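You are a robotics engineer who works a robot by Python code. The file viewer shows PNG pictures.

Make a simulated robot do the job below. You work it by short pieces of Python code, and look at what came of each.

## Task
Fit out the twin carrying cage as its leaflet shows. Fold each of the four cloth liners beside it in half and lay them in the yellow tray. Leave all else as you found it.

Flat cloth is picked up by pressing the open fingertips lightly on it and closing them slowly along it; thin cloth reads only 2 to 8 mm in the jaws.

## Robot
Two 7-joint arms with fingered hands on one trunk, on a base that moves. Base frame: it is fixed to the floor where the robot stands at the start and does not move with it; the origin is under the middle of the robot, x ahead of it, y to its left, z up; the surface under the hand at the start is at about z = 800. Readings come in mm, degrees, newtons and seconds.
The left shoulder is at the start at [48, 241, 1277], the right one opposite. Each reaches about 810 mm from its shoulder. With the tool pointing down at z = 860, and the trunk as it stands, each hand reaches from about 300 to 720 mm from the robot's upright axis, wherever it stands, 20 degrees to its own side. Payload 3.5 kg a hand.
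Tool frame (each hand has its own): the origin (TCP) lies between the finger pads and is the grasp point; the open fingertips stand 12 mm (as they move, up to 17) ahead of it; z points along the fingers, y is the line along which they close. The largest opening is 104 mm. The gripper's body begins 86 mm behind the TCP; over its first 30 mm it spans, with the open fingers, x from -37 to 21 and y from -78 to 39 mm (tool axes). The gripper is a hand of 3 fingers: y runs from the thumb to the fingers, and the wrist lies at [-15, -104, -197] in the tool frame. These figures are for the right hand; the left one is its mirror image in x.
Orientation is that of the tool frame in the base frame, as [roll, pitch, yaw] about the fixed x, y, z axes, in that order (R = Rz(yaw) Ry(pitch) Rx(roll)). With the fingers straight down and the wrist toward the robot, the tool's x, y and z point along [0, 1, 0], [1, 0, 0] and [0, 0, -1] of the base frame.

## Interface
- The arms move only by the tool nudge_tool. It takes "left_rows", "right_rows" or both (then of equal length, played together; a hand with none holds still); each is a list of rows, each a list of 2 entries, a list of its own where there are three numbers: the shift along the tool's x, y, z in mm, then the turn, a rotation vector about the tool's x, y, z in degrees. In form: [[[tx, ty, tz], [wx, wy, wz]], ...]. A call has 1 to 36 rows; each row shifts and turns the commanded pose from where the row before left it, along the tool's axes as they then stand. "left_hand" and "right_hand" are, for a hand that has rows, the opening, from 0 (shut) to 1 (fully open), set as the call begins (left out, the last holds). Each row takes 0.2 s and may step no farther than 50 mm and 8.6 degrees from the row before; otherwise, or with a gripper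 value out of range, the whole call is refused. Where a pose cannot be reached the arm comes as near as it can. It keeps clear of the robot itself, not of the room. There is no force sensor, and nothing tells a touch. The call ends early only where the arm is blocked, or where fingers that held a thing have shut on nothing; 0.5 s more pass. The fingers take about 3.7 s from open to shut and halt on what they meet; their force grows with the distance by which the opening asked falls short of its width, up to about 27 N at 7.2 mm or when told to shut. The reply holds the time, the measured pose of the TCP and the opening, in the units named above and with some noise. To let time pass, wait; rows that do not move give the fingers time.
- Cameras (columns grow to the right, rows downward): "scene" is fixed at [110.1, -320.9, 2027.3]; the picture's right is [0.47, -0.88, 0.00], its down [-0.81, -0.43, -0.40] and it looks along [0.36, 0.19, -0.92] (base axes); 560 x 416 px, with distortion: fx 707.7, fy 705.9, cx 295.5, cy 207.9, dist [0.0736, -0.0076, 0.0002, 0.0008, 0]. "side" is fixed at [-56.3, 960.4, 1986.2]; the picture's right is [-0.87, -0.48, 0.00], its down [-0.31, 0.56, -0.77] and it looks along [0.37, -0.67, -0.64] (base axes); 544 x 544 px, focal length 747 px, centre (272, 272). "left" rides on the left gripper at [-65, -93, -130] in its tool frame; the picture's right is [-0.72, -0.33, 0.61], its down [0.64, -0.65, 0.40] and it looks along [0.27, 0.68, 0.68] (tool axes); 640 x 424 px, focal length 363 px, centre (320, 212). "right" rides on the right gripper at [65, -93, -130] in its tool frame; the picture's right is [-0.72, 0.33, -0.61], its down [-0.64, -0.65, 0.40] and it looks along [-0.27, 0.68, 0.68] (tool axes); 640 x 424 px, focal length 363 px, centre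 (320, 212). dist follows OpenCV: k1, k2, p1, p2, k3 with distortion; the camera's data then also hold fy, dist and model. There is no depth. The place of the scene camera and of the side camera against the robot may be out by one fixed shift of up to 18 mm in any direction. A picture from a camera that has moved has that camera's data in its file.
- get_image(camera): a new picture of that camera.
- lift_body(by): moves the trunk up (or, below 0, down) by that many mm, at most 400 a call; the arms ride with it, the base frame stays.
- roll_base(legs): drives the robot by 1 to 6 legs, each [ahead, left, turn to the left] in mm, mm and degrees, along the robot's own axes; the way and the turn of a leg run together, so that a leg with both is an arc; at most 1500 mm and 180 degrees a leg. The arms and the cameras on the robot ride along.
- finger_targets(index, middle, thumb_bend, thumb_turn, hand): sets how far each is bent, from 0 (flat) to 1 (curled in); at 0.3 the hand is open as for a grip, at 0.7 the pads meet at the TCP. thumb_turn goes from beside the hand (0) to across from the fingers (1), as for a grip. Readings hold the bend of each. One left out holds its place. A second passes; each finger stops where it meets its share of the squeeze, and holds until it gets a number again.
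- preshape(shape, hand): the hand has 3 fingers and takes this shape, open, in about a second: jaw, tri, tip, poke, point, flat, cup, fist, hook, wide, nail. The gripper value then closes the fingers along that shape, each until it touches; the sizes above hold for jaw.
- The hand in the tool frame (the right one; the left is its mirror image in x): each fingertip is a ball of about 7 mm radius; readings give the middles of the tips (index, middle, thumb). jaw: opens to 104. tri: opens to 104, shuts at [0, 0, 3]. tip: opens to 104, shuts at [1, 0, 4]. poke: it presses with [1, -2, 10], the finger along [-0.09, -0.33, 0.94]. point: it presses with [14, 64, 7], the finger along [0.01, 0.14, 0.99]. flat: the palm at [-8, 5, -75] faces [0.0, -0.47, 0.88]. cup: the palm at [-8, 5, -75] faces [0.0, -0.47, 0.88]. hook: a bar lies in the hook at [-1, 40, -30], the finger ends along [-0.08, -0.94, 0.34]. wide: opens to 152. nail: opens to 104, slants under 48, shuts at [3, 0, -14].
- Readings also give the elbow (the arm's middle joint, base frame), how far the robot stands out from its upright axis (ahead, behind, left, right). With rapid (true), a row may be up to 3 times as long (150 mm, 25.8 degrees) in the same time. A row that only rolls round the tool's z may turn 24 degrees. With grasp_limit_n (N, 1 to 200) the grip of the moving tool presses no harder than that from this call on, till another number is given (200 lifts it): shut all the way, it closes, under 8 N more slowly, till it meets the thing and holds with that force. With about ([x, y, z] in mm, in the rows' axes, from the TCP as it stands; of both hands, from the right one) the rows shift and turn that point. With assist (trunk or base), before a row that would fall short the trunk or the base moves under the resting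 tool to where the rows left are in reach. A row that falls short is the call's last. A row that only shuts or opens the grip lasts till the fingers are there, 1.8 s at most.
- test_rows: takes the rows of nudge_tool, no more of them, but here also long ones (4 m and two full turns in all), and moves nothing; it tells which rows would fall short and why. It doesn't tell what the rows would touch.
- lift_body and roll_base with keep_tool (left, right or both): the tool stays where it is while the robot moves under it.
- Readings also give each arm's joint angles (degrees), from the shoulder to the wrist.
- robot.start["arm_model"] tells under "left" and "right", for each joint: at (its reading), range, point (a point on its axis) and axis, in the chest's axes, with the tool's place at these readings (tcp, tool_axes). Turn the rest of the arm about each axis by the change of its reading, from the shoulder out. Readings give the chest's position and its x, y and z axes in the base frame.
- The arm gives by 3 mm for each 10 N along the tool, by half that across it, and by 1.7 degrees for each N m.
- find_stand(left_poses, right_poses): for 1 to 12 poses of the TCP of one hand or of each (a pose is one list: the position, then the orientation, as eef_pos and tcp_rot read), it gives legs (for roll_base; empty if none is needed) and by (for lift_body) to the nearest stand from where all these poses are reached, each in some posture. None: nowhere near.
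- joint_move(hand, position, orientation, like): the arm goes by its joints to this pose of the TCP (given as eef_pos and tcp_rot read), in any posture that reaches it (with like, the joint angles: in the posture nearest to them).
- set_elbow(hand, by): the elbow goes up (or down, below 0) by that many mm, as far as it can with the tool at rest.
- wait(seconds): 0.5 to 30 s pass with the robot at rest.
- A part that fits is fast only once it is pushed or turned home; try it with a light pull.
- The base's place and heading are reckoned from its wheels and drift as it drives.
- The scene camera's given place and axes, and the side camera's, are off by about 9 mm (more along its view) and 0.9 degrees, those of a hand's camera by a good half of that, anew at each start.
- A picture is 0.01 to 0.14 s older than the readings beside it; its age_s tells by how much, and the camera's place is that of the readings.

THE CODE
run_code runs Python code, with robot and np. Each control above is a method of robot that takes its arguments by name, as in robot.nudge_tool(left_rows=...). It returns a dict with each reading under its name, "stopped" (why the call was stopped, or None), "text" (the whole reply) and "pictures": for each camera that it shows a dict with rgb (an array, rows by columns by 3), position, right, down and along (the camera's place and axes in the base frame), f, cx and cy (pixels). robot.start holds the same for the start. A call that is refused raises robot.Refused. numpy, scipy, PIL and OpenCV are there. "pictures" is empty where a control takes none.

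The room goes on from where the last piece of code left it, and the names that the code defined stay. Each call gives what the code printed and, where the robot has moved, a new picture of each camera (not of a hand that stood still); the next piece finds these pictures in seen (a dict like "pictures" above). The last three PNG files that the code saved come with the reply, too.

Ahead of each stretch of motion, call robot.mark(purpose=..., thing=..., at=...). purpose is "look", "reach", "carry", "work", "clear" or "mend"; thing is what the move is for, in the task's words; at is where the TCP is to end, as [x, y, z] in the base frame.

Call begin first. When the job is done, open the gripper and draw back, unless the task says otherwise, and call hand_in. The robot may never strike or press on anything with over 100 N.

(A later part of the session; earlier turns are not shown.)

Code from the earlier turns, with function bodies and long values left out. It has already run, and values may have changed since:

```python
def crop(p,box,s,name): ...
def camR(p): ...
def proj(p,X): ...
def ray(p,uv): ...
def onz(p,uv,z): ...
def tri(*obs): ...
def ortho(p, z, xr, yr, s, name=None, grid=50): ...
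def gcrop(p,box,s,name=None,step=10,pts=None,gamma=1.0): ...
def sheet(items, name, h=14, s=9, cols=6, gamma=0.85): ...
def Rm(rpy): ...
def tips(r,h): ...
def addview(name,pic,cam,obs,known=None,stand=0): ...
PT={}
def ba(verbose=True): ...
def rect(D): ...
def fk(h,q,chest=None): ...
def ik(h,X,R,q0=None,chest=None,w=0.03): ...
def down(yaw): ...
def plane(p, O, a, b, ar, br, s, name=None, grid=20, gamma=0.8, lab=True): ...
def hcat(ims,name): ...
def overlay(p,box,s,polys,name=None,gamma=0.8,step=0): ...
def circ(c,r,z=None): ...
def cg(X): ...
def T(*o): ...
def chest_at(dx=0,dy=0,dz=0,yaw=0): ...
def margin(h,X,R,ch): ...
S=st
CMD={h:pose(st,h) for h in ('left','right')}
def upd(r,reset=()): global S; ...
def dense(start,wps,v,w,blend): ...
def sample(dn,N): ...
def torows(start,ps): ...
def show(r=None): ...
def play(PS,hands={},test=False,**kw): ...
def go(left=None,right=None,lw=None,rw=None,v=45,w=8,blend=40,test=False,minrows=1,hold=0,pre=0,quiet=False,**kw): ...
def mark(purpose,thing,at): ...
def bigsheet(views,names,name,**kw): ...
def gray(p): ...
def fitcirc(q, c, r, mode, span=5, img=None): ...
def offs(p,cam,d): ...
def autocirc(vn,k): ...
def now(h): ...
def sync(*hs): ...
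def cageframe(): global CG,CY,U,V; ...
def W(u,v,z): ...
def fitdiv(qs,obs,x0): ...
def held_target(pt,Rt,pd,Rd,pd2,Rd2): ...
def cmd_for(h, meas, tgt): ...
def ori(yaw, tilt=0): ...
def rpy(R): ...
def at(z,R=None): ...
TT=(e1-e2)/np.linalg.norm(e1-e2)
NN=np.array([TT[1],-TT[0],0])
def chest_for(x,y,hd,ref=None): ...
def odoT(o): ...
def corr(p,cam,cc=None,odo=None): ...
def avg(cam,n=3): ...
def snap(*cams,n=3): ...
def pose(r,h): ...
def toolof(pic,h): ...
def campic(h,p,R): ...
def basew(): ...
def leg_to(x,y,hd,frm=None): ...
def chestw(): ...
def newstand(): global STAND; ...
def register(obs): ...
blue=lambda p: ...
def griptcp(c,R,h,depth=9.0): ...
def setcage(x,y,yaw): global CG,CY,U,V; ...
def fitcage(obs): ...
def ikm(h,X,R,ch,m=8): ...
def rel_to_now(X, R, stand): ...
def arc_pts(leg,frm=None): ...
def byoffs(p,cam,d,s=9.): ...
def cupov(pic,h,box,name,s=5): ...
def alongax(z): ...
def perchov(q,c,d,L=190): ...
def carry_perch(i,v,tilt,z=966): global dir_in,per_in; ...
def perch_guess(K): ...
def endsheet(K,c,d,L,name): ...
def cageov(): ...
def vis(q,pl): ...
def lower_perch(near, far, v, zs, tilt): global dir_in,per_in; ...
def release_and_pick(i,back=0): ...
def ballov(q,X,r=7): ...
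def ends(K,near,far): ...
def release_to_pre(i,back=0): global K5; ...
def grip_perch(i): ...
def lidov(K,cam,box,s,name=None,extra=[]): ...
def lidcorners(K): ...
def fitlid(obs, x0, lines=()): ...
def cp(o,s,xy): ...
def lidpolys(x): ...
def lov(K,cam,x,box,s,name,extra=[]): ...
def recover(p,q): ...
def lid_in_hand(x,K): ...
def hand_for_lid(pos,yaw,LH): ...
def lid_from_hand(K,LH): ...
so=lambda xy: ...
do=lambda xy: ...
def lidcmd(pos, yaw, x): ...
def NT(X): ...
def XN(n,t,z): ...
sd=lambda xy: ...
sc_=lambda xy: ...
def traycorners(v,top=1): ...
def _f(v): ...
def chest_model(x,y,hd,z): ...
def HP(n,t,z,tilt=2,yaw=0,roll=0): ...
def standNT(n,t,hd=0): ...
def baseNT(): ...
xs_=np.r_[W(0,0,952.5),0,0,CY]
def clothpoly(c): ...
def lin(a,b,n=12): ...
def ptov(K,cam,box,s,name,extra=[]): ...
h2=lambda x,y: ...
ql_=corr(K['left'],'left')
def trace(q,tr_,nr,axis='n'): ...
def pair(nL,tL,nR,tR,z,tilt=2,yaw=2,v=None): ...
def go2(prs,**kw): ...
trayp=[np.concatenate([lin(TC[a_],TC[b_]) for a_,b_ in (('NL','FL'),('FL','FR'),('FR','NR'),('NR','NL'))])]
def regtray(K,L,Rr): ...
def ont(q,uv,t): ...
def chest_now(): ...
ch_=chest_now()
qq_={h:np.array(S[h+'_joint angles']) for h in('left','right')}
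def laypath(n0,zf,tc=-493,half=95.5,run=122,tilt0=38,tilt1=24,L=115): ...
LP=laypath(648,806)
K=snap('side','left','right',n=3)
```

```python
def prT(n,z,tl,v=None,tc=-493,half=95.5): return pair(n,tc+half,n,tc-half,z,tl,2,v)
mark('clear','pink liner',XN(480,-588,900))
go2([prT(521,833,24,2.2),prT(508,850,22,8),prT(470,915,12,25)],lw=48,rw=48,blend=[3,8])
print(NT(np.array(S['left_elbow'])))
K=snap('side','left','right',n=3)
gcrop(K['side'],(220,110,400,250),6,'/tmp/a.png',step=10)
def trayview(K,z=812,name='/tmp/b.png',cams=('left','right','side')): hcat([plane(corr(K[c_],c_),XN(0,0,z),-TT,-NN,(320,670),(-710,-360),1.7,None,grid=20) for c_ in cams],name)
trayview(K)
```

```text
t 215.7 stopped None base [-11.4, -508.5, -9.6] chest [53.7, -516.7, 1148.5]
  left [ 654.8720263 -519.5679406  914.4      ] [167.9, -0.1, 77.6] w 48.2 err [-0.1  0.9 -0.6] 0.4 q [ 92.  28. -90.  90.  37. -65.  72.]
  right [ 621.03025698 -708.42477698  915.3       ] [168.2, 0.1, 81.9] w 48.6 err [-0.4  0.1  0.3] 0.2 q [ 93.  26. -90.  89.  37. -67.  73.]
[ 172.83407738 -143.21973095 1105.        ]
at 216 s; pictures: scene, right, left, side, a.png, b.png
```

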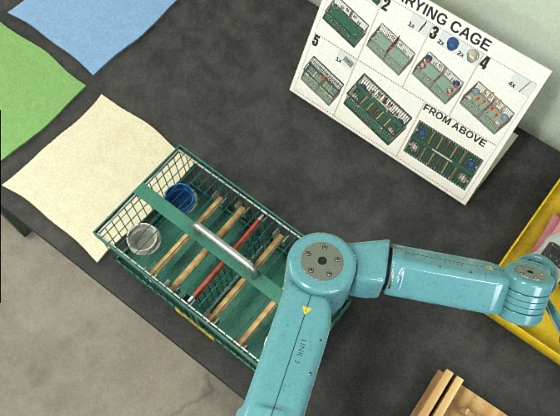

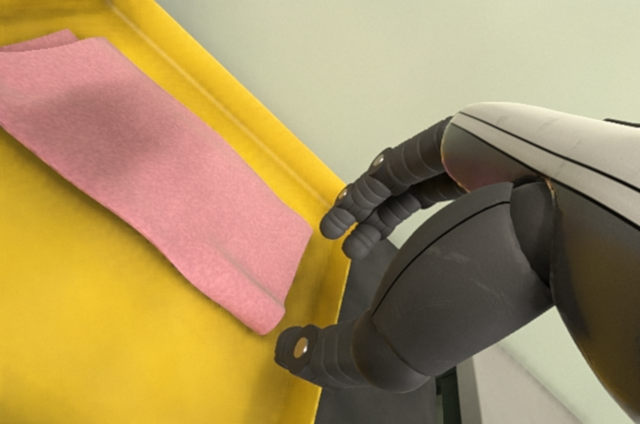

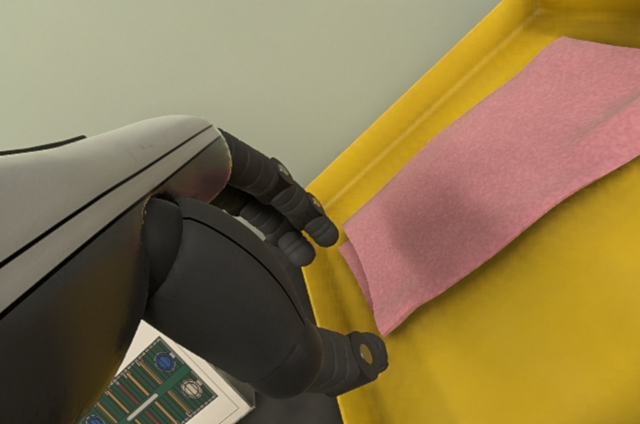

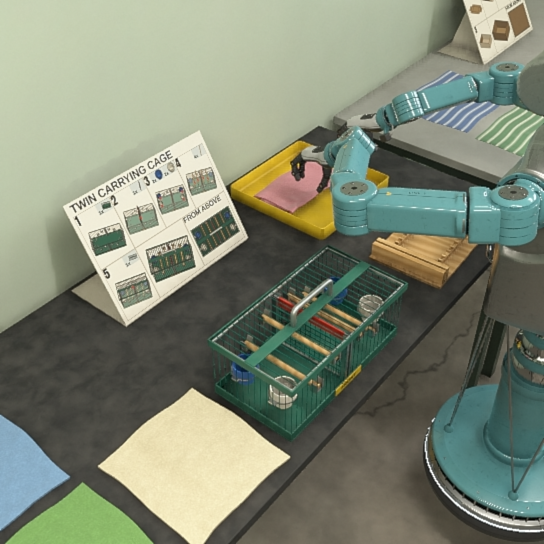

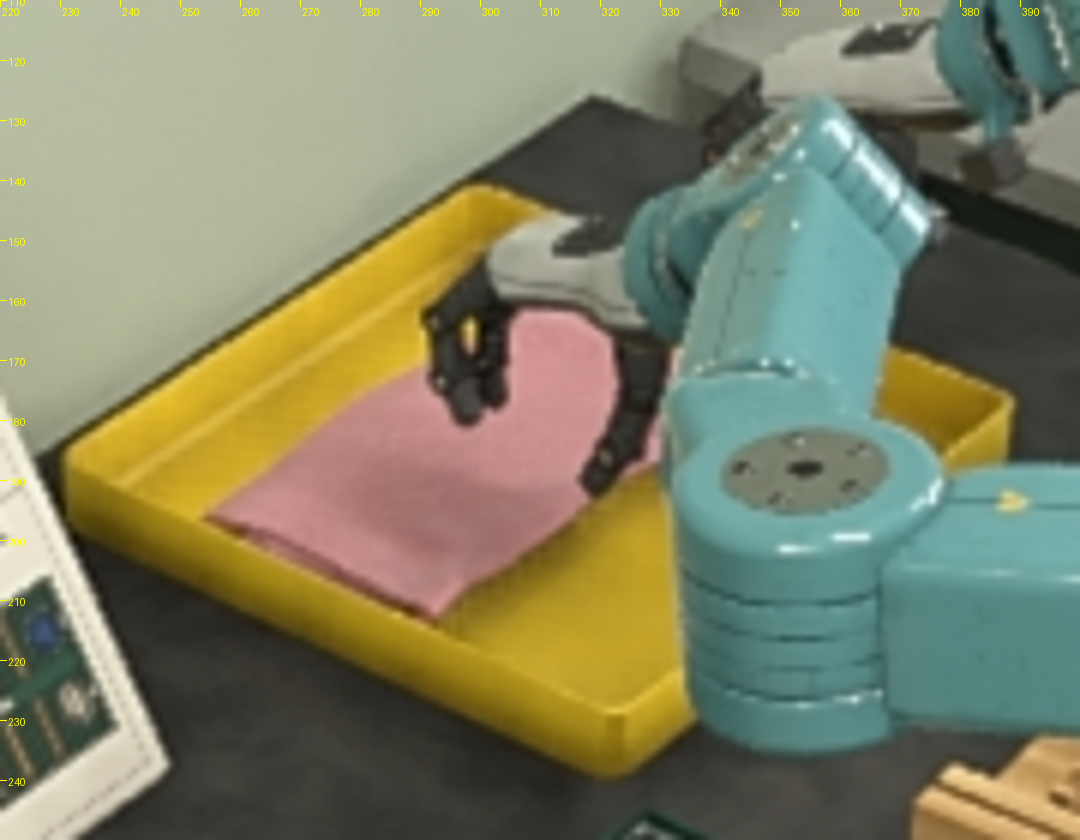

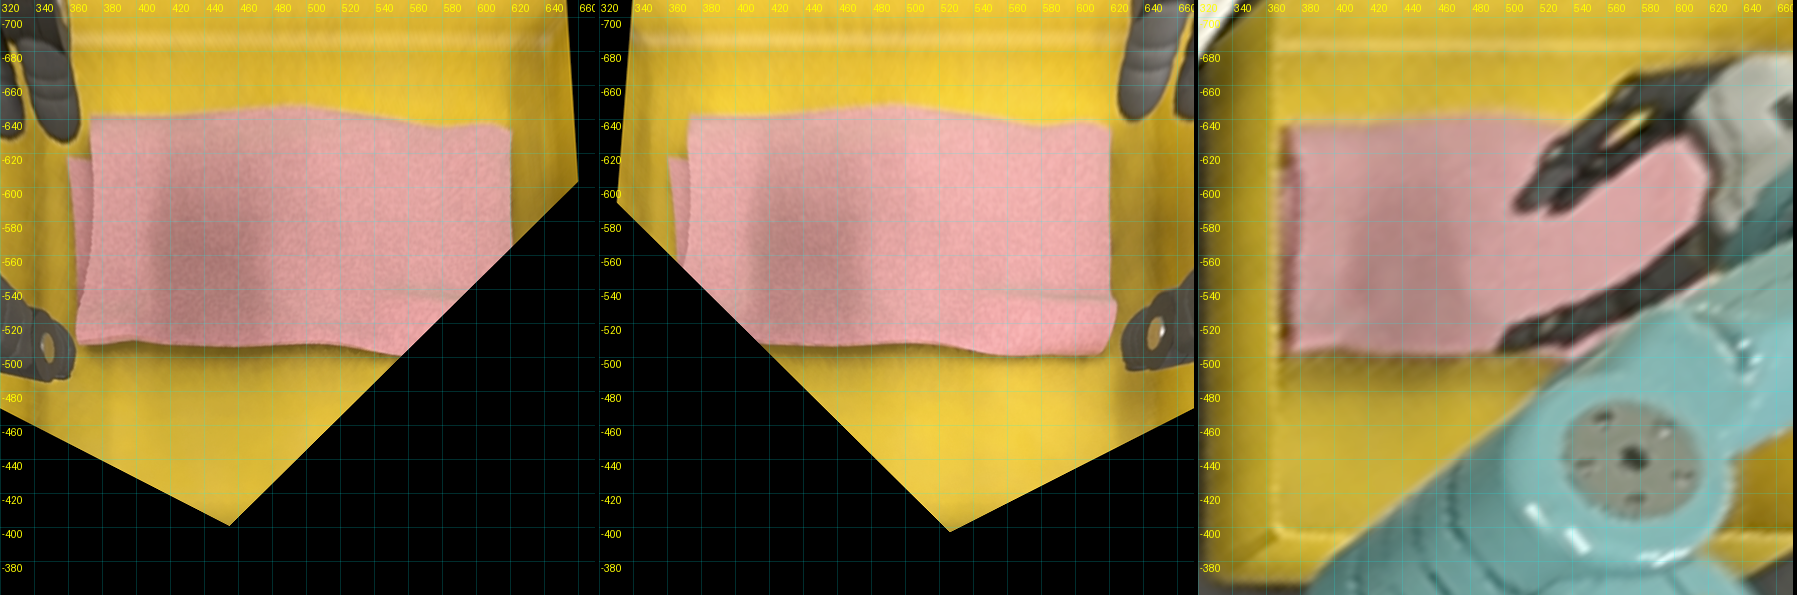

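```python
mark('reach','cream liner',XN(166,284,814))
upd(robot.lift_body(by=115)); sync(); show(); print(S['left_elbow'],S['right_elbow'],[NT(CMD[h][0]).round(0) for h in CMD])
STc=standNT(-262,378)
lg=leg_to(*STc); print(lg)
assert min(S['left_elbow'][2],S['right_elbow'][2])>1110 and min(CMD[h][0][2] for h in CMD)>980
upd(robot.roll_base(legs=[lg])); newstand(); sync(); show(); print(baseNT(),S['stopped'])
K=snap('scene','left','right',n=3)
ptov(K,'left',(0,0,640,424),2,'/tmp/a.png'); ptov(K,'right',(0,0,640,424),2,'/tmp/b.png')
```

```text
t 217.7 stopped None base [-11.3, -508.5, -9.6] chest [21.0, -511.1, 1265.1]
  left [ 655.37087386 -520.46857987 1028.2       ] [168.0, 0.0, 78.0] w 48.2 err [-0.2  0.3 -0.4] 0.1 q [ 64.  16. -52.  79.  20. -72.  44.]
  right [ 621.83038432 -708.32580108 1029.        ] [168.0, -0.3, 82.0] w 48.6 err [-0.1 -0.   0.1] 0.1 q [ 65.  15. -53.  78.  19. -73.  46.]
[351.0, -263.0, 1127.0] [252.0, -850.0, 1129.0] [array([ 471., -398., 1029.]), array([ 470., -588., 1029.])]
[-69.3022279723673, 881.2248751361798, -0.4302763795802651]
t 222.5 stopped None base [82.8, 389.7, -10.3] chest [109.3, 384.8, 1265.1]
  left [ 744.70951242  369.01779308 1029.5       ] [168.0, 0.0, 77.4] w 48.2 err [-0.1  0.1 -0.4] 0.1 q [ 64.  16. -52.  79.  20. -73.  44.]
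  right [ 709.5694082   181.46261966 1030.2       ] [167.9, -0.3, 81.4] w 48.6 err [-0.1  0.1  0.3] 0.1 q [ 65.  15. -53.  78.  19. -73.  46.]
[-253.1659821   397.90466956   -0.26972362] None
at 222 s; pictures: scene, right, left, side, a.png, b.png
```

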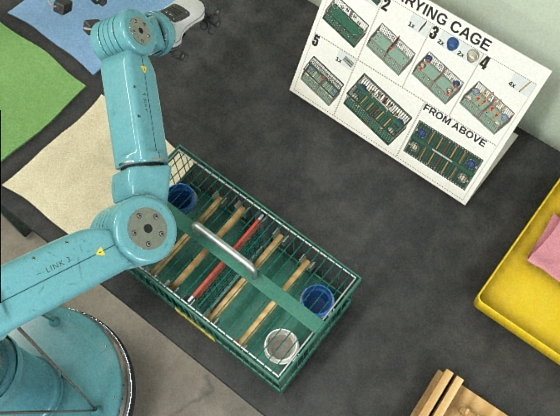

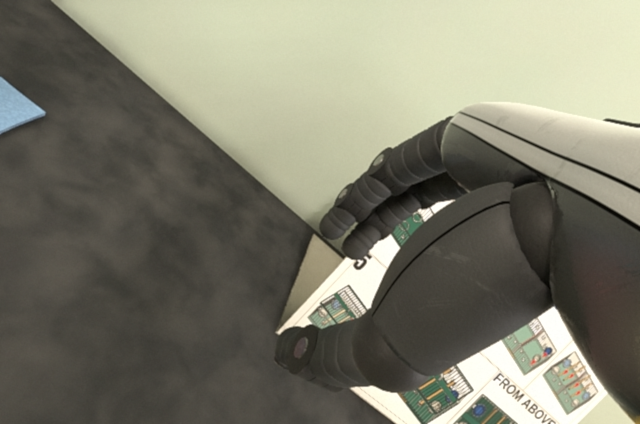

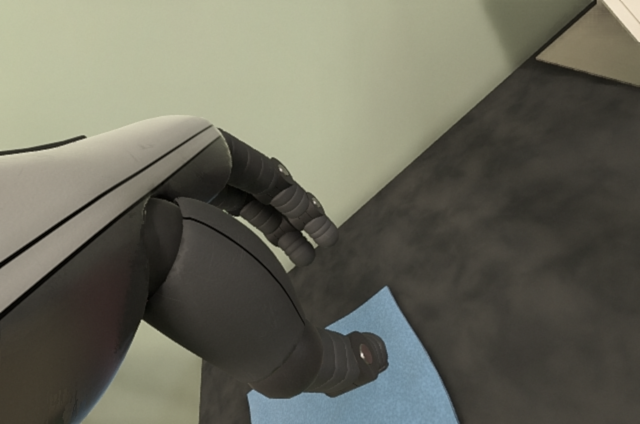

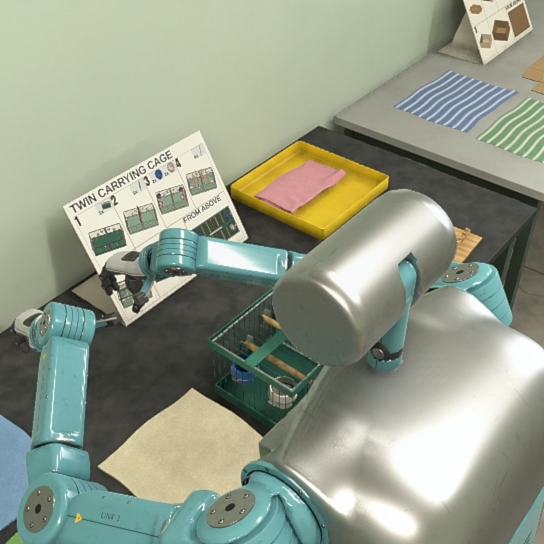

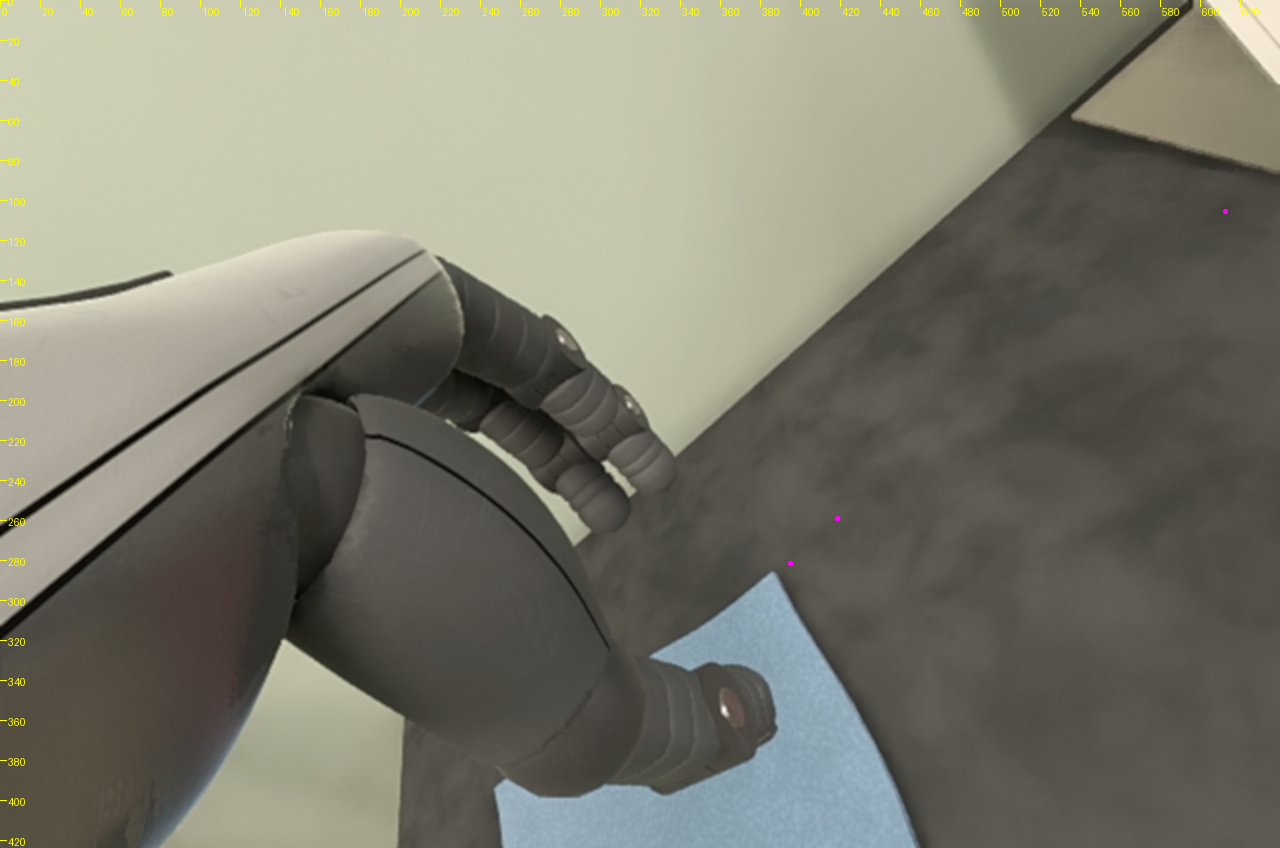

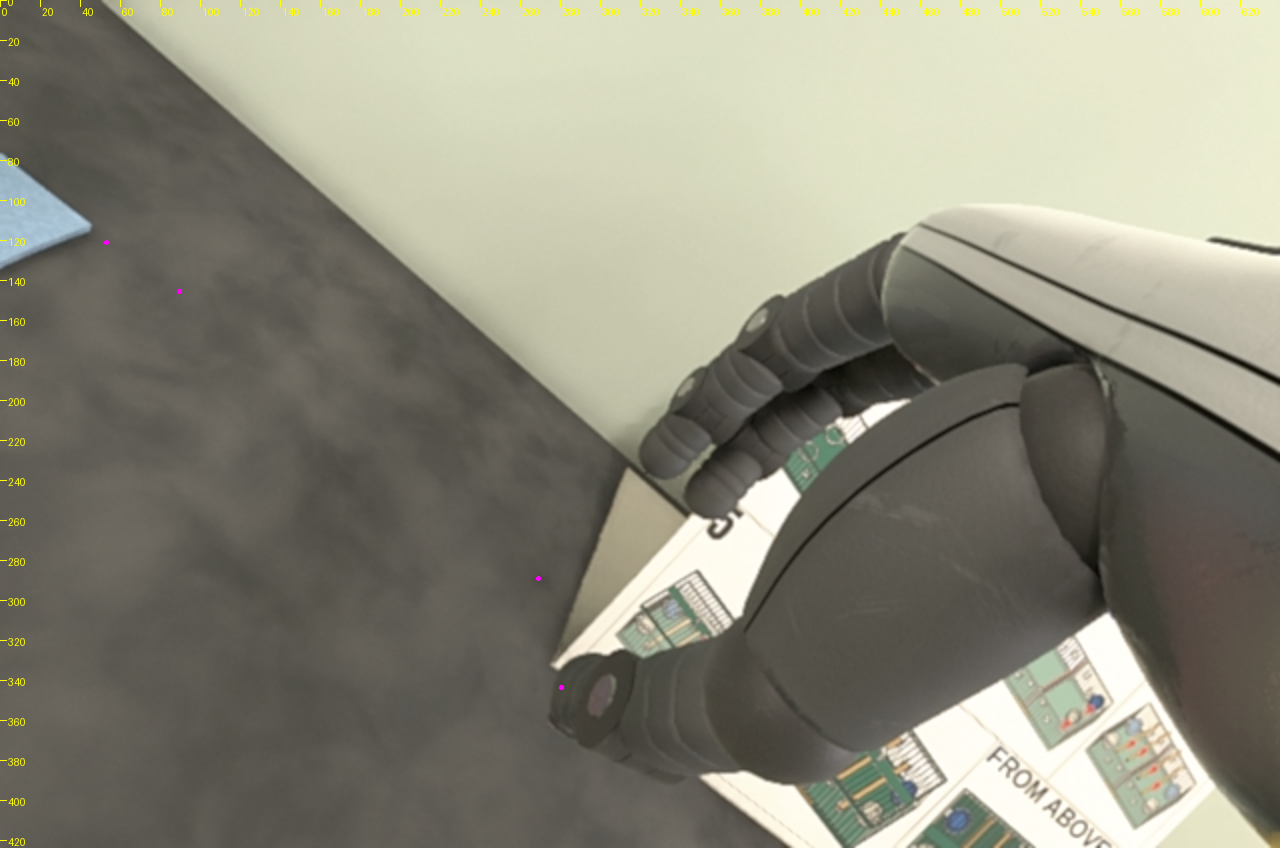

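```python
PT['lfKL']=onz(ql_,h2(1029,75),803.5); print(NT(PT['lfKL']))
register([(K['left'],'left',PT['blFR'],h2(774,571)),(K['right'],'right',PT['blFR'],h2(91,227)),(K['left'],'left',PT['lfKL'],h2(1073,117)),(K['right'],'right',PT['lfKL'],h2(627,468))])
print(baseNT())
ql2=corr(K['left'],'left'); qr2=corr(K['right'],'right')
PT['blFL']=onz(ql2,h2(494,788),806.4); print('blFL',NT(PT['blFL']),'lfBL',NT(onz(qr2,h2(552,664),803.5)),NT(PT['lfBL']))
for k_ in ('pkFL','pkFR','pkNL','pkNR'): PT.pop(k_,None)
ch_=chest_now()
def cagedist(X):
    c_=cg(X); d_=np.array([max(abs(c_[0])-105,0),max(abs(c_[1])-196,0),max(c_[2]-953,0)]); return np.linalg.norm(d_)
def crp(z,tl,dn=0,v=None):
    a_=HP(170.5+dn,462,z,tl,-5); b_=HP(166.5+dn,283,z,tl,0,-3)
    return (a_+(v,),b_+(v,)) if v else (a_,b_)
qq_={h:np.array(S[h+'_joint angles']) for h in('left','right')}
for pr_ in (crp(980,12,120),crp(930,8,30),crp(870,2),crp(813.5,0)):
    for i_,h in enumerate(('left','right')):
        q_,e_=ik(h,pr_[i_][0],pr_[i_][1],q0=qq_[h],chest=ch_,w=0.01); qq_[h]=q_; pts_=fk(h,q_,ch_)[2]
        wr=pts_[5]; el=pts_[3]; fl=pts_[6]
        print(h,'err %.0f'%e_,q_.round(0),'elbow',NT(el).round(0),'wrist',NT(wr).round(0),'d forearm %.0f wrist %.0f flange %.0f'%(min(cagedist(p_) for p_ in lin(el,wr,20)),cagedist(wr),min(cagedist(p_) for p_ in lin(wr,pr_[i_][0]+pr_[i_][1]@np.array([-8,-30,-110]),10))))
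go2([crp(960,10,40),crp(880,2)],test=True)
```

```text
[726.60623643 198.95036765 803.5       ]
odo [ -5.35 -10.41  -0.09] res [ 0.6  0.4  0.2 -0.6 -0.3 -0.2 -0.1  0.4]
base [ 78.  379.2 -10.4]
[-255.80030847  386.97792712   -0.28162446]
blFL [586.62921542 787.13067823 806.4       ] lfBL [536.09772938 199.44431928 803.5       ] [530.45102504 199.29692689 803.03005023]
left err 0 [ 50.  22. -56. 105.  11. -82.  54.] elbow [  10.  719. 1073.] wrist [ 149.  490. 1151.] d forearm 332 wrist 332 flange 269
right err 0 [ 51.  24. -57. 107.   9. -86.  56.] elbow [   6.   45. 1076.] wrist [ 143.  277. 1152.] d forearm 129 wrist 206 flange 141
left err 0 [ 40.  26. -60. 118.   5. -88.  60.] elbow [ -34.  738. 1041.] wrist [  71.  488. 1111.] d forearm 308 wrist 308 flange 249
right err 0 [ 41.  28. -62. 120.   4. -92.  63.] elbow [ -38.   26. 1046.] wrist [  66.  277. 1111.] d forearm 121 wrist 167 flange 100
left err 0 [ 35.  27. -63. 114.   5. -84.  62.] elbow [ -55.  739. 1027.] wrist [  61.  487. 1064.] d forearm 285 wrist 285 flange 235
right err 0 [ 35.  28. -64. 116.   3. -89.  65.] elbow [ -59.   25. 1030.] wrist [  55.  278. 1064.] d forearm 103 wrist 124 flange 63
left err 0 [ 32.  25. -65. 105.   3. -75.  63.] elbow [ -66.  732. 1017.] wrist [  68.  486. 1011.] d forearm 269 wrist 269 flange 234
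right err 0 [ 33.  27. -66. 106.   1. -80.  67.] elbow [ -70.   32. 1021.] wrist [  62.  278. 1011.] d forearm 61 wrist 80 flange 57
9 rows: every row is in reach
left fingertips at the last pose, as now bent (base frame): [[544.0, 376.0, 877.0], [548.0, 392.0, 877.0], [485.0, 398.0, 876.0]]
right fingertips at the last pose, as now bent (base frame): [[512.0, 214.0, 877.0], [509.0, 198.0, 878.0], [449.0, 219.0, 876.0]]
at 222 s; pictures: scene, side
```

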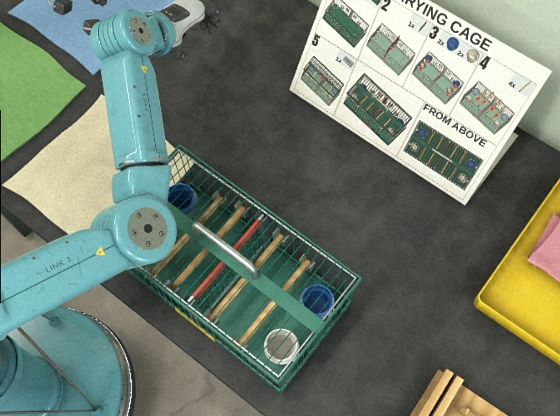

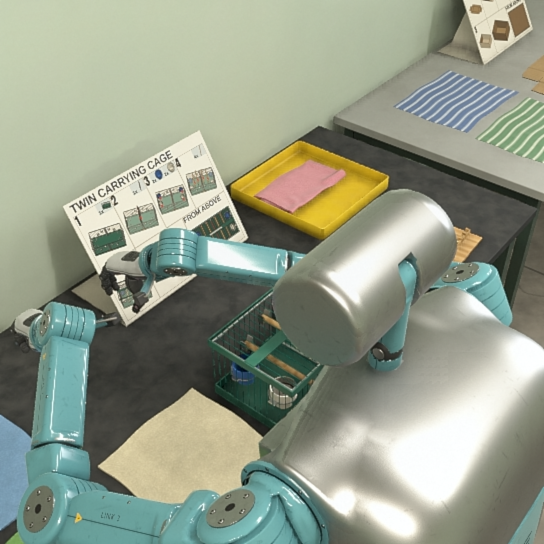

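```python
go2([crp(965,10,50),crp(885,2)],blend=[40])
ch_=chest_now()
for h in('left','right'):
    pts_=fk(h,S[h+'_joint angles'],ch_)[2]; print(h,NT(pts_[3]).round(0),min(cagedist(p_) for p_ in lin(pts_[3],pts_[5],20)))
K=snap('scene','left','right',n=3)
ptov(K,'left',(0,0,640,424),2,'/tmp/a.png'); ptov(K,'right',(0,0,640,424),2,'/tmp/b.png',lidpolys(xs_)[:1])
```

```text
t 224.7 stopped None base [82.8, 390.1, -10.3] chest [109.7, 385.4, 1265.2]
  left [510.32536684 379.22710687 884.6       ] [177.9, 0.1, 75.1] w 48.2 err [-0.5  1.  -0.4] 0.2 q [ 35.  27. -62. 117.   6. -86.  61.]
  right [475.56326624 203.0786287  885.        ] [178.0, 2.9, 80.1] w 48.6 err [ 0.   0.4 -0. ] 0.2 q [ 37.  29. -64. 118.   5. -91.  65.]
left [ -52.  739. 1028.] 292.0170714187785
right [ -54.   24. 1035.] 111.71571062299152
at 225 s; pictures: scene, right, left, side, a.png, b.png
```

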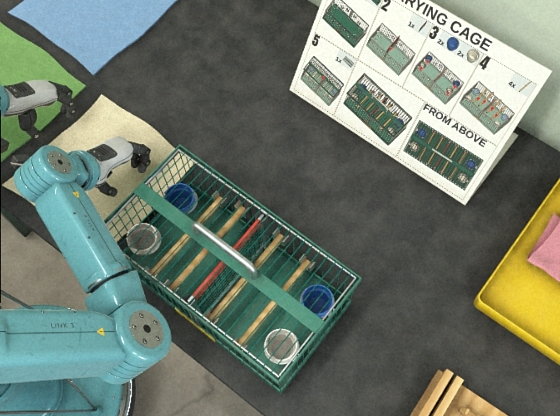

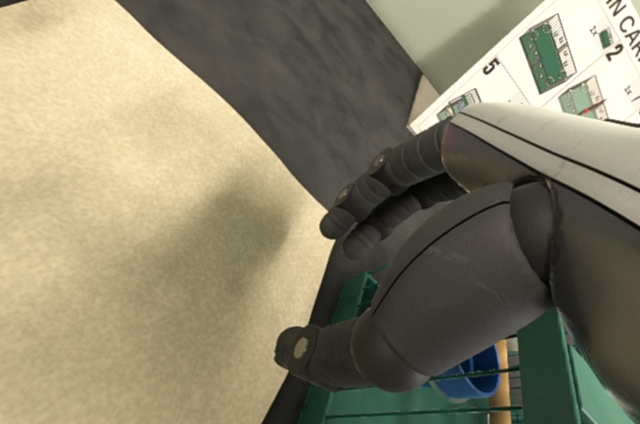

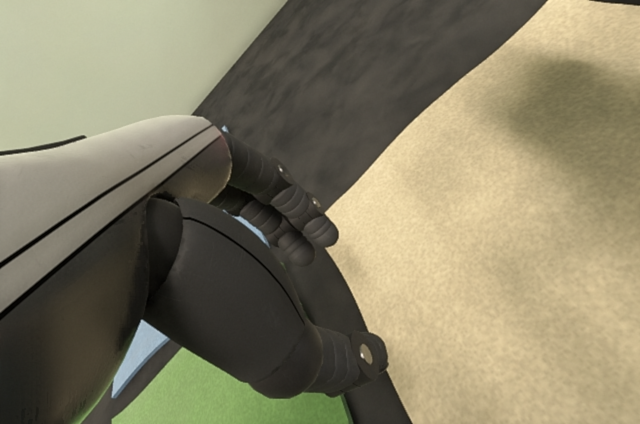

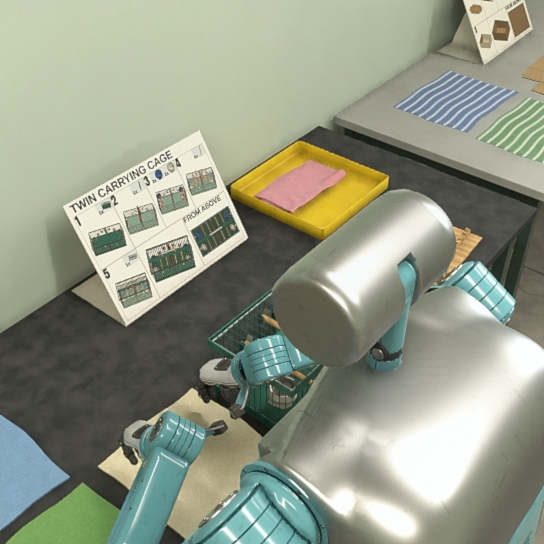

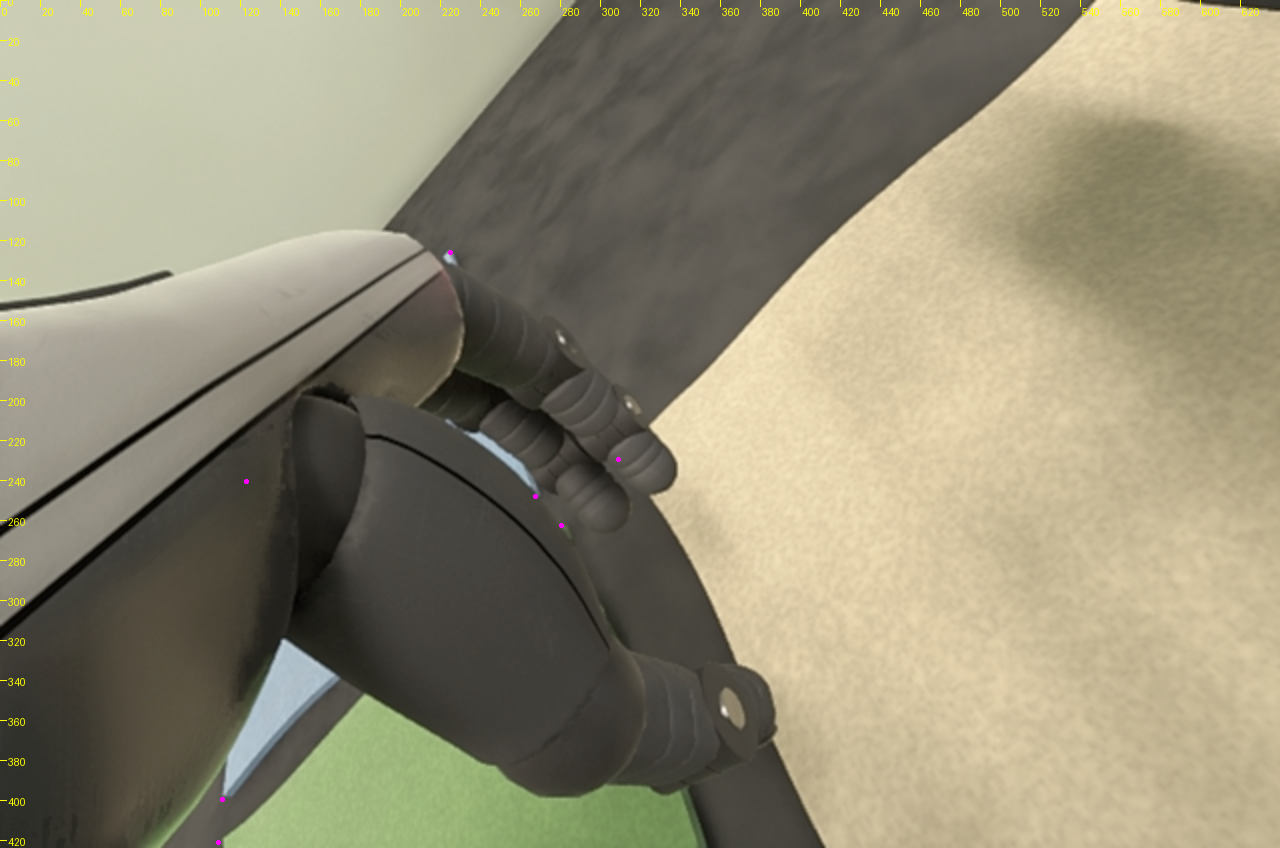

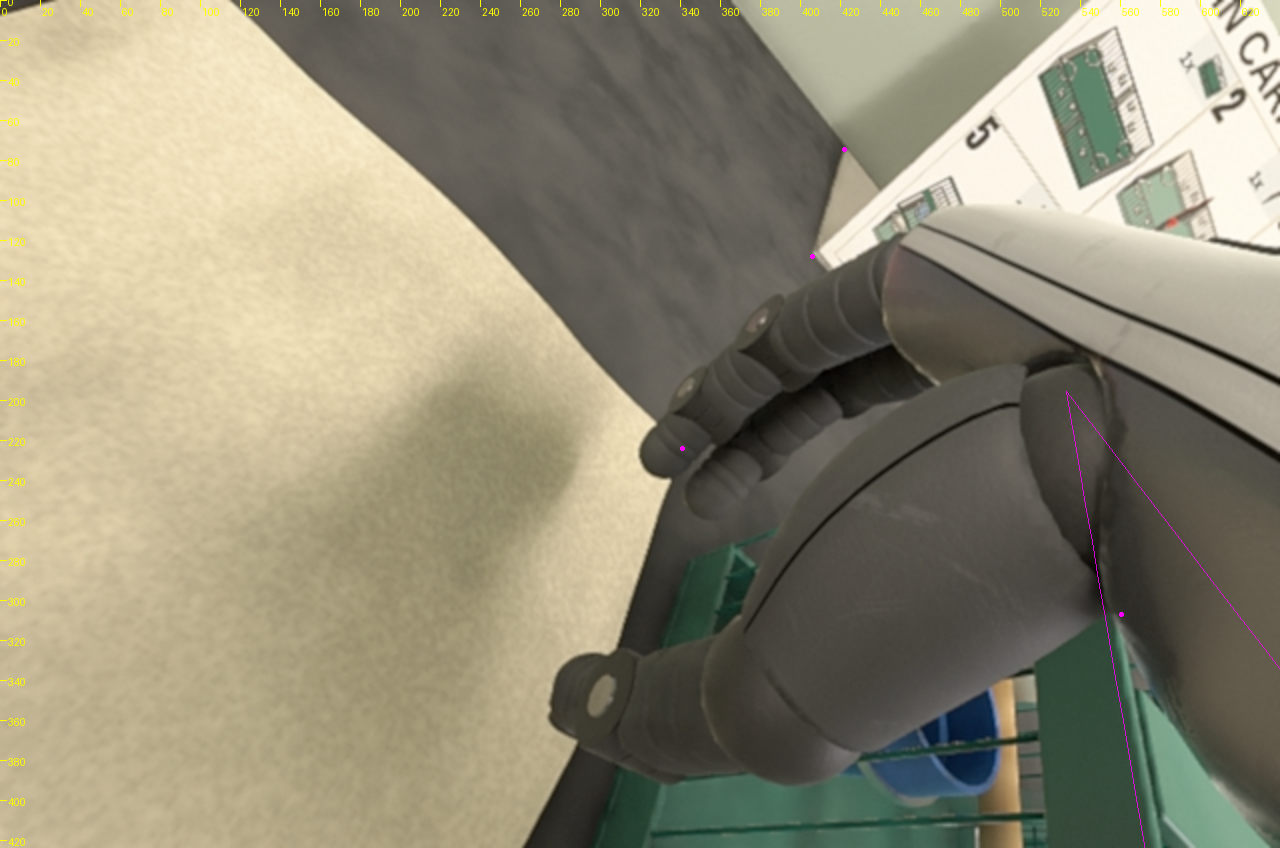

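```python
def press(nL,tL,nR,tR,yL=-2,yR=2,rollR=0):
    go(left=[HP(nL,tL,825,1,yL),HP(nL,tL,813.8,0.7,yL)+(6,)],right=[HP(nR,tR,825,0.5,yR,rollR),HP(nR,tR,813.4,0,yR,rollR)+(6,)],blend=3,quiet=True)
    for h in('left','right'): print(h,NT(pose(S,h)[0]).round(1),NT(tips(S,h)).round(1).tolist())
def pinch():
    go(left=[],right=[],lw=0,rw=0,minrows=10,grasp_limit_n=27)
    for h in('left','right'): print(h,NT(pose(S,h)[0]).round(1),NT(tips(S,h)).round(1).tolist())
press(170.5,462,166.5,283,-5,0,-3)
mark('work','cream liner',XN(166.5,283,814))
pinch()
K=snap('scene','side','left','right',n=3)
hcat([plane(corr(K[c_],c_),XN(0,0,806.6),-TT,-NN,(-520,-210),(-310,-10),2,None,grid=20) for c_ in('scene','side')],'/tmp/b.png')
```

```text
left [170.4 463.  814.8] [[200.4, 454.4, 811.1], [202.5, 471.6, 810.7], [137.9, 466.1, 811.1]]
right [166.3 283.5 814.1] [[197.1, 289.0, 810.0], [197.5, 272.5, 811.3], [134.6, 283.4, 811.2]]
t 230.8 stopped None base [82.8, 390.1, -10.3] chest [108.8, 385.3, 1265.5]
  left [511.32313413 377.72562079 817.        ] [179.1, 0.1, 75.1] w 0.0 err [ 0.4 -0.5  3.2] 0.3 q [ 32.  25. -65. 106.   2. -76.  64.]
  right [476.06341446 203.17788472 816.4       ] [179.7, 3.0, 80.0] w 0.0 err [0.5 0.5 3. ] 0.3 q [ 32.  27. -66. 107.   1. -80.  66.]
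left [171.  461.6 817. ] [[173.6, 454.2, 813.6], [173.6, 474.3, 813.3], [158.1, 463.0, 813.2]]
right [166.9 283.5 816.4] [[171.1, 289.8, 812.5], [165.7, 271.9, 813.8], [155.4, 283.7, 813.4]]
at 231 s; pictures: scene, right, left, side, b.png
```

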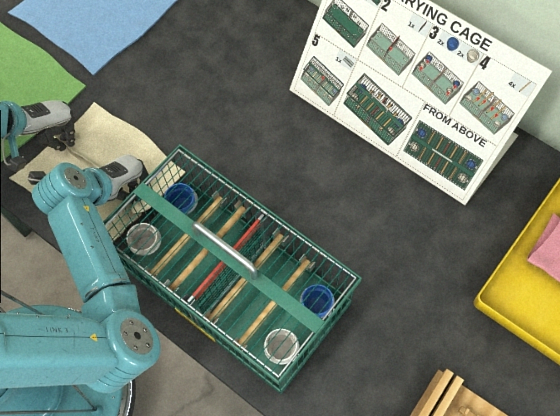

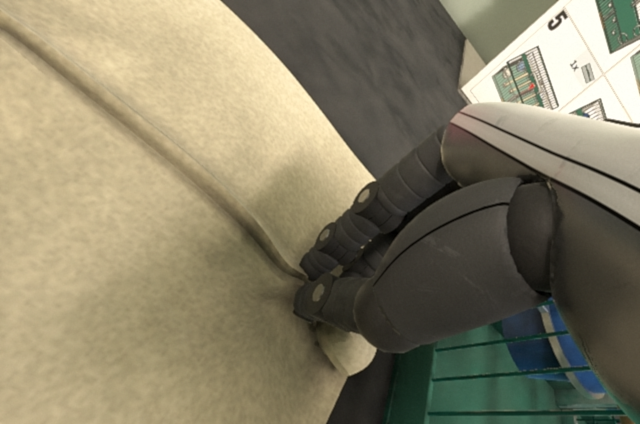

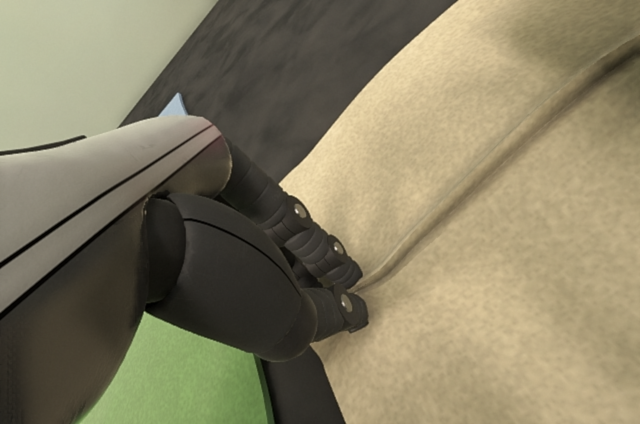

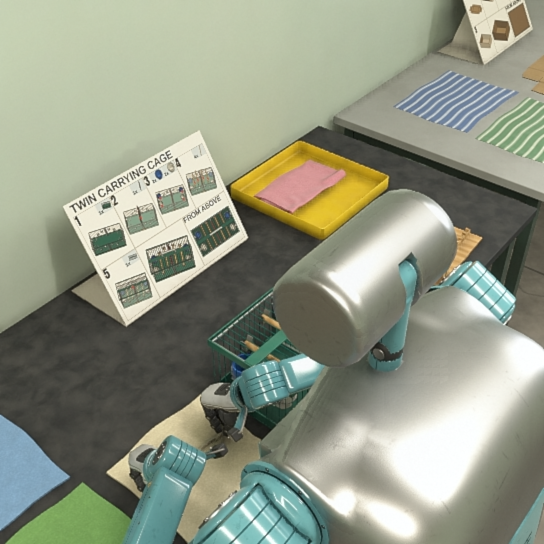

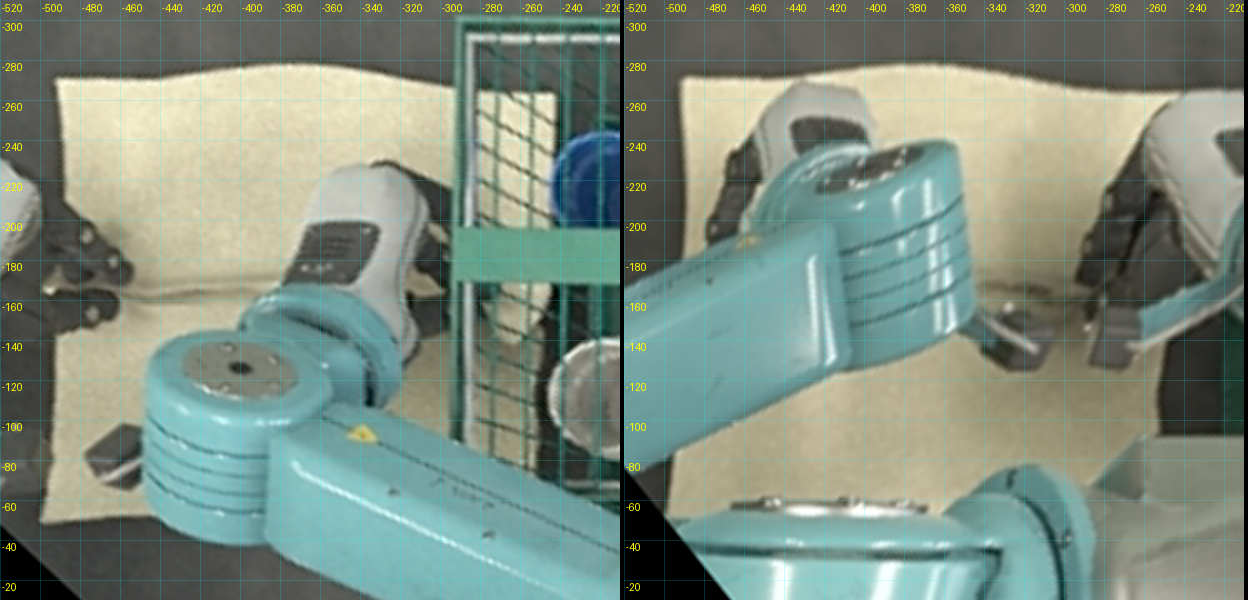

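```python
mark('work','cream liner',XN(395,283,1005))
go(left=[HP(170.5,462,835,1,-5)+(10,),HP(172,462,935,6,-5)+(24,),HP(230,468,1005,12,-4)+(32,),HP(395,476,1010,14,-3)+(34,)],
   right=[HP(166.5,283,835,1,0,-3)+(10,),HP(170,283,935,6,0,-3)+(24,),HP(230,289,1005,12,1,-1)+(32,),HP(395,297,1010,14,3)+(34,)],blend=[5,25,35])
print(S['left_fingertips'],S['right_fingertips'],S['left_elbow'],S['right_elbow'])
K=snap('scene','side','left','right',n=2)
hcat([gcrop(K['scene'],(80,0,280,170),4,None),gcrop(K['side'],(0,250,200,420),4,None)],'/tmp/a.png')
```

```text
t 234.3 stopped None base [82.8, 390.1, -10.3] chest [109.6, 385.3, 1264.8]
  left [ 734.28688418  353.19388283 1010.        ] [166.2, -0.1, 76.8] w 0.0 err [-0.1  0.6 -0. ] 0.3 q [ 61.  15. -52.  80.  16. -70.  45.]
  right [ 702.82537501  177.44049469 1010.4       ] [166.2, 0.0, 83.0] w 0.0 err [-0.1  1.   0.4] 0.2 q [ 62.  15. -53.  80.  16. -70.  46.]
[[-6.0, 3.1, 4.3], [12.5, 1.6, 4.6], [-0.3, -12.4, 4.0]] [[6.9, 3.5, 4.5], [-11.5, -1.3, 3.2], [0.4, -9.9, 3.1]] [434.0, 630.0, 1111.0] [330.0, 43.1, 1115.0]
at 235 s; pictures: scene, right, left, side, a.png
```

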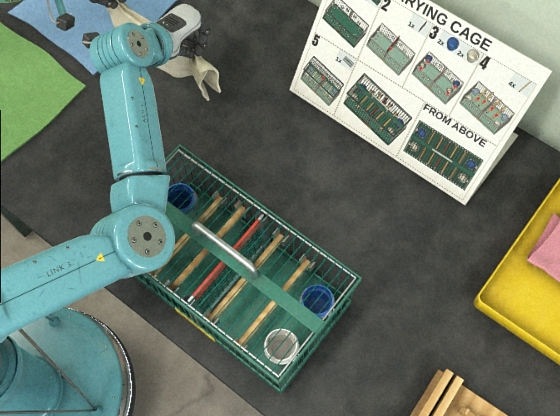

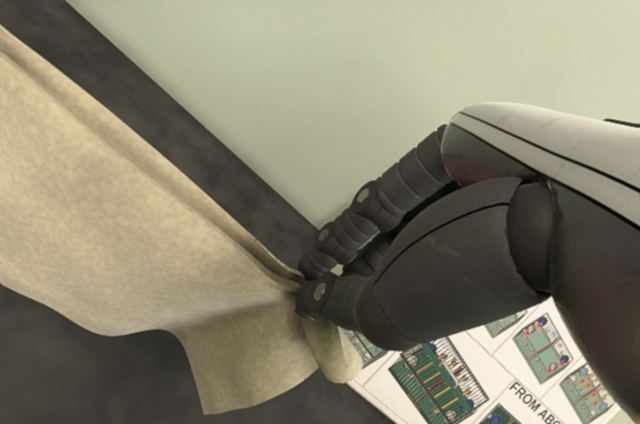

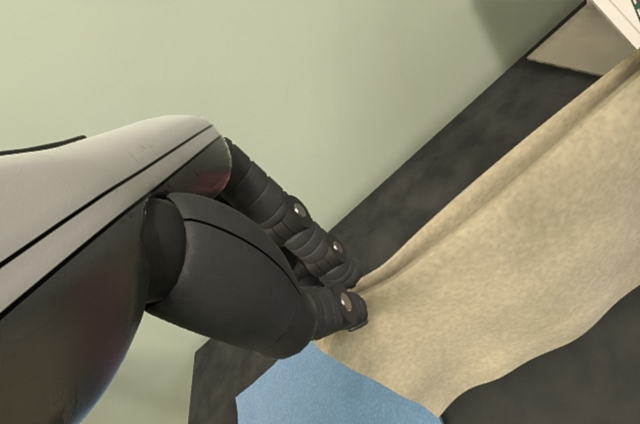

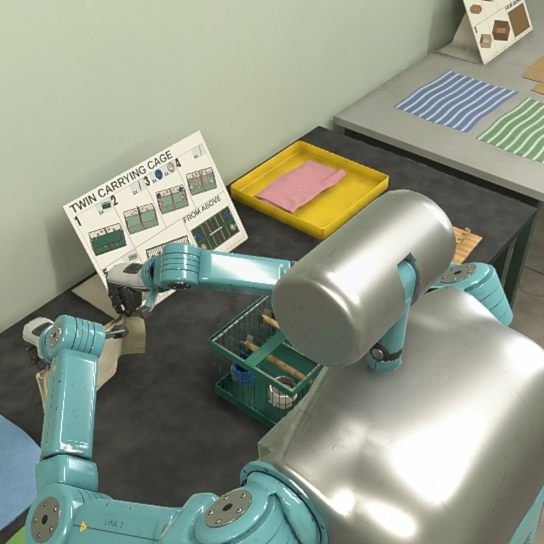

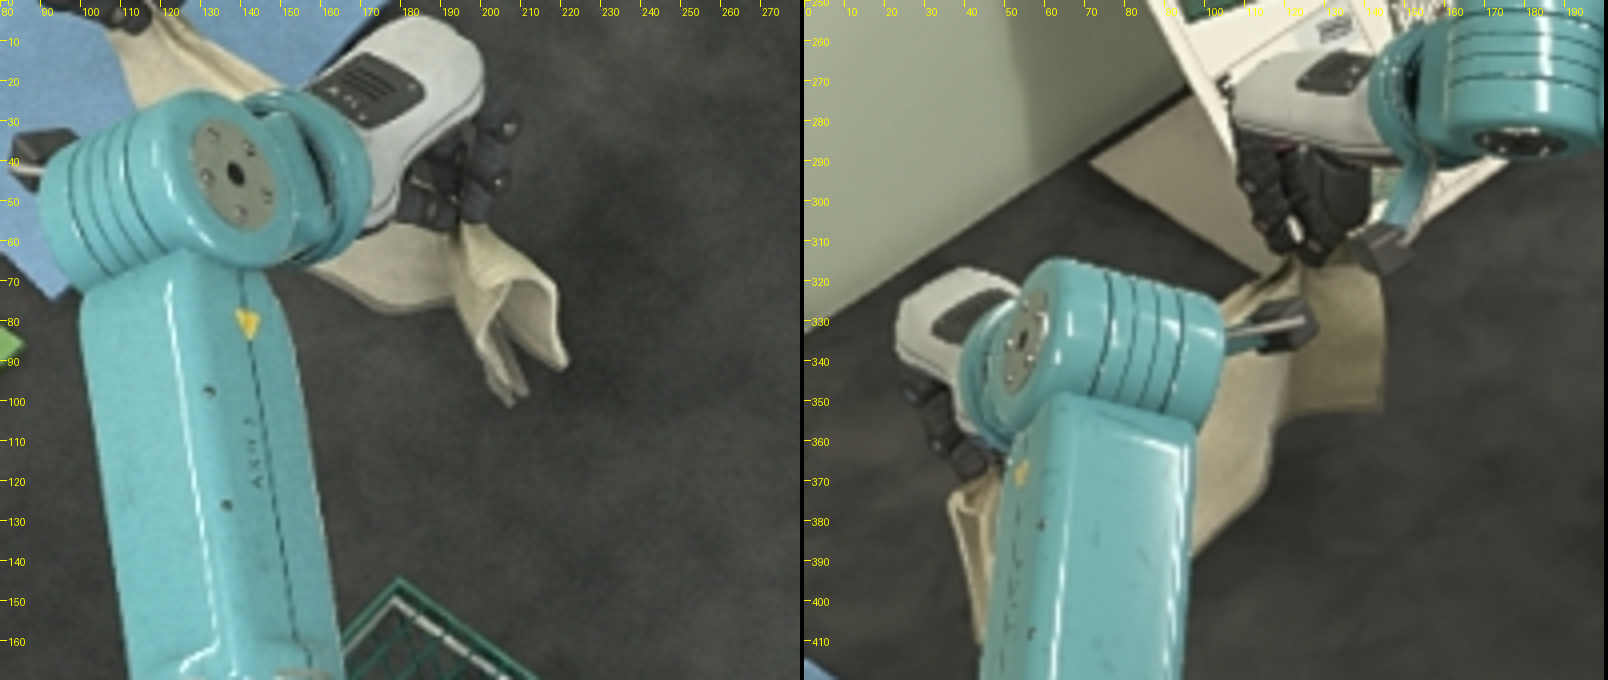

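```python
mark('carry','cream liner',XN(530,-585,836))
upd(robot.set_elbow(hand='left',by=105)); sync(); print(S['left_elbow'],S['left_joint angles'],S['stopped'])
STt=standNT(-192,-497)
lg=leg_to(*STt); print(lg)
upd(robot.roll_base(legs=[lg])); newstand(); sync(); show(); print(baseNT(),S['stopped'])
K=snap('side','left','right',n=2)
ptov(K,'left',(0,0,640,424),2,'/tmp/a.png',trayp); ptov(K,'right',(0,0,640,424),2,'/tmp/b.png',trayp)
gcrop(K['side'],(220,90,400,250),5,'/tmp/c.png',step=10)
```

```text
[470.0, 658.0, 1221.0] [86.8, 23.1, -94.3, 80.4, 35.1, -58.0, 73.5] None
[66.04323045618852, -884.2130783743866, 0.2816244611069081]
t 242.4 stopped None base [-16.5, -508.8, -10.0] chest [16.2, -512.7, 1265.7]
  left [ 639.85739906 -540.36662007 1010.        ] [166.2, -0.1, 77.3] w 0.0 err [-0.   0.2 -0.5] 0.0 q [ 87.  23. -94.  80.  35. -58.  73.]
  right [ 609.59529348 -716.52179305 1010.        ] [166.1, 0.0, 83.3] w 0.0 err [-0.2 -0.3  0.1] 0.1 q [ 62.  15. -53.  80.  16. -69.  46.]
[-197.27952016 -515.09638098    0.01837554] None
at 243 s; pictures: scene, right, left, side, a.png, b.png, c.png
```

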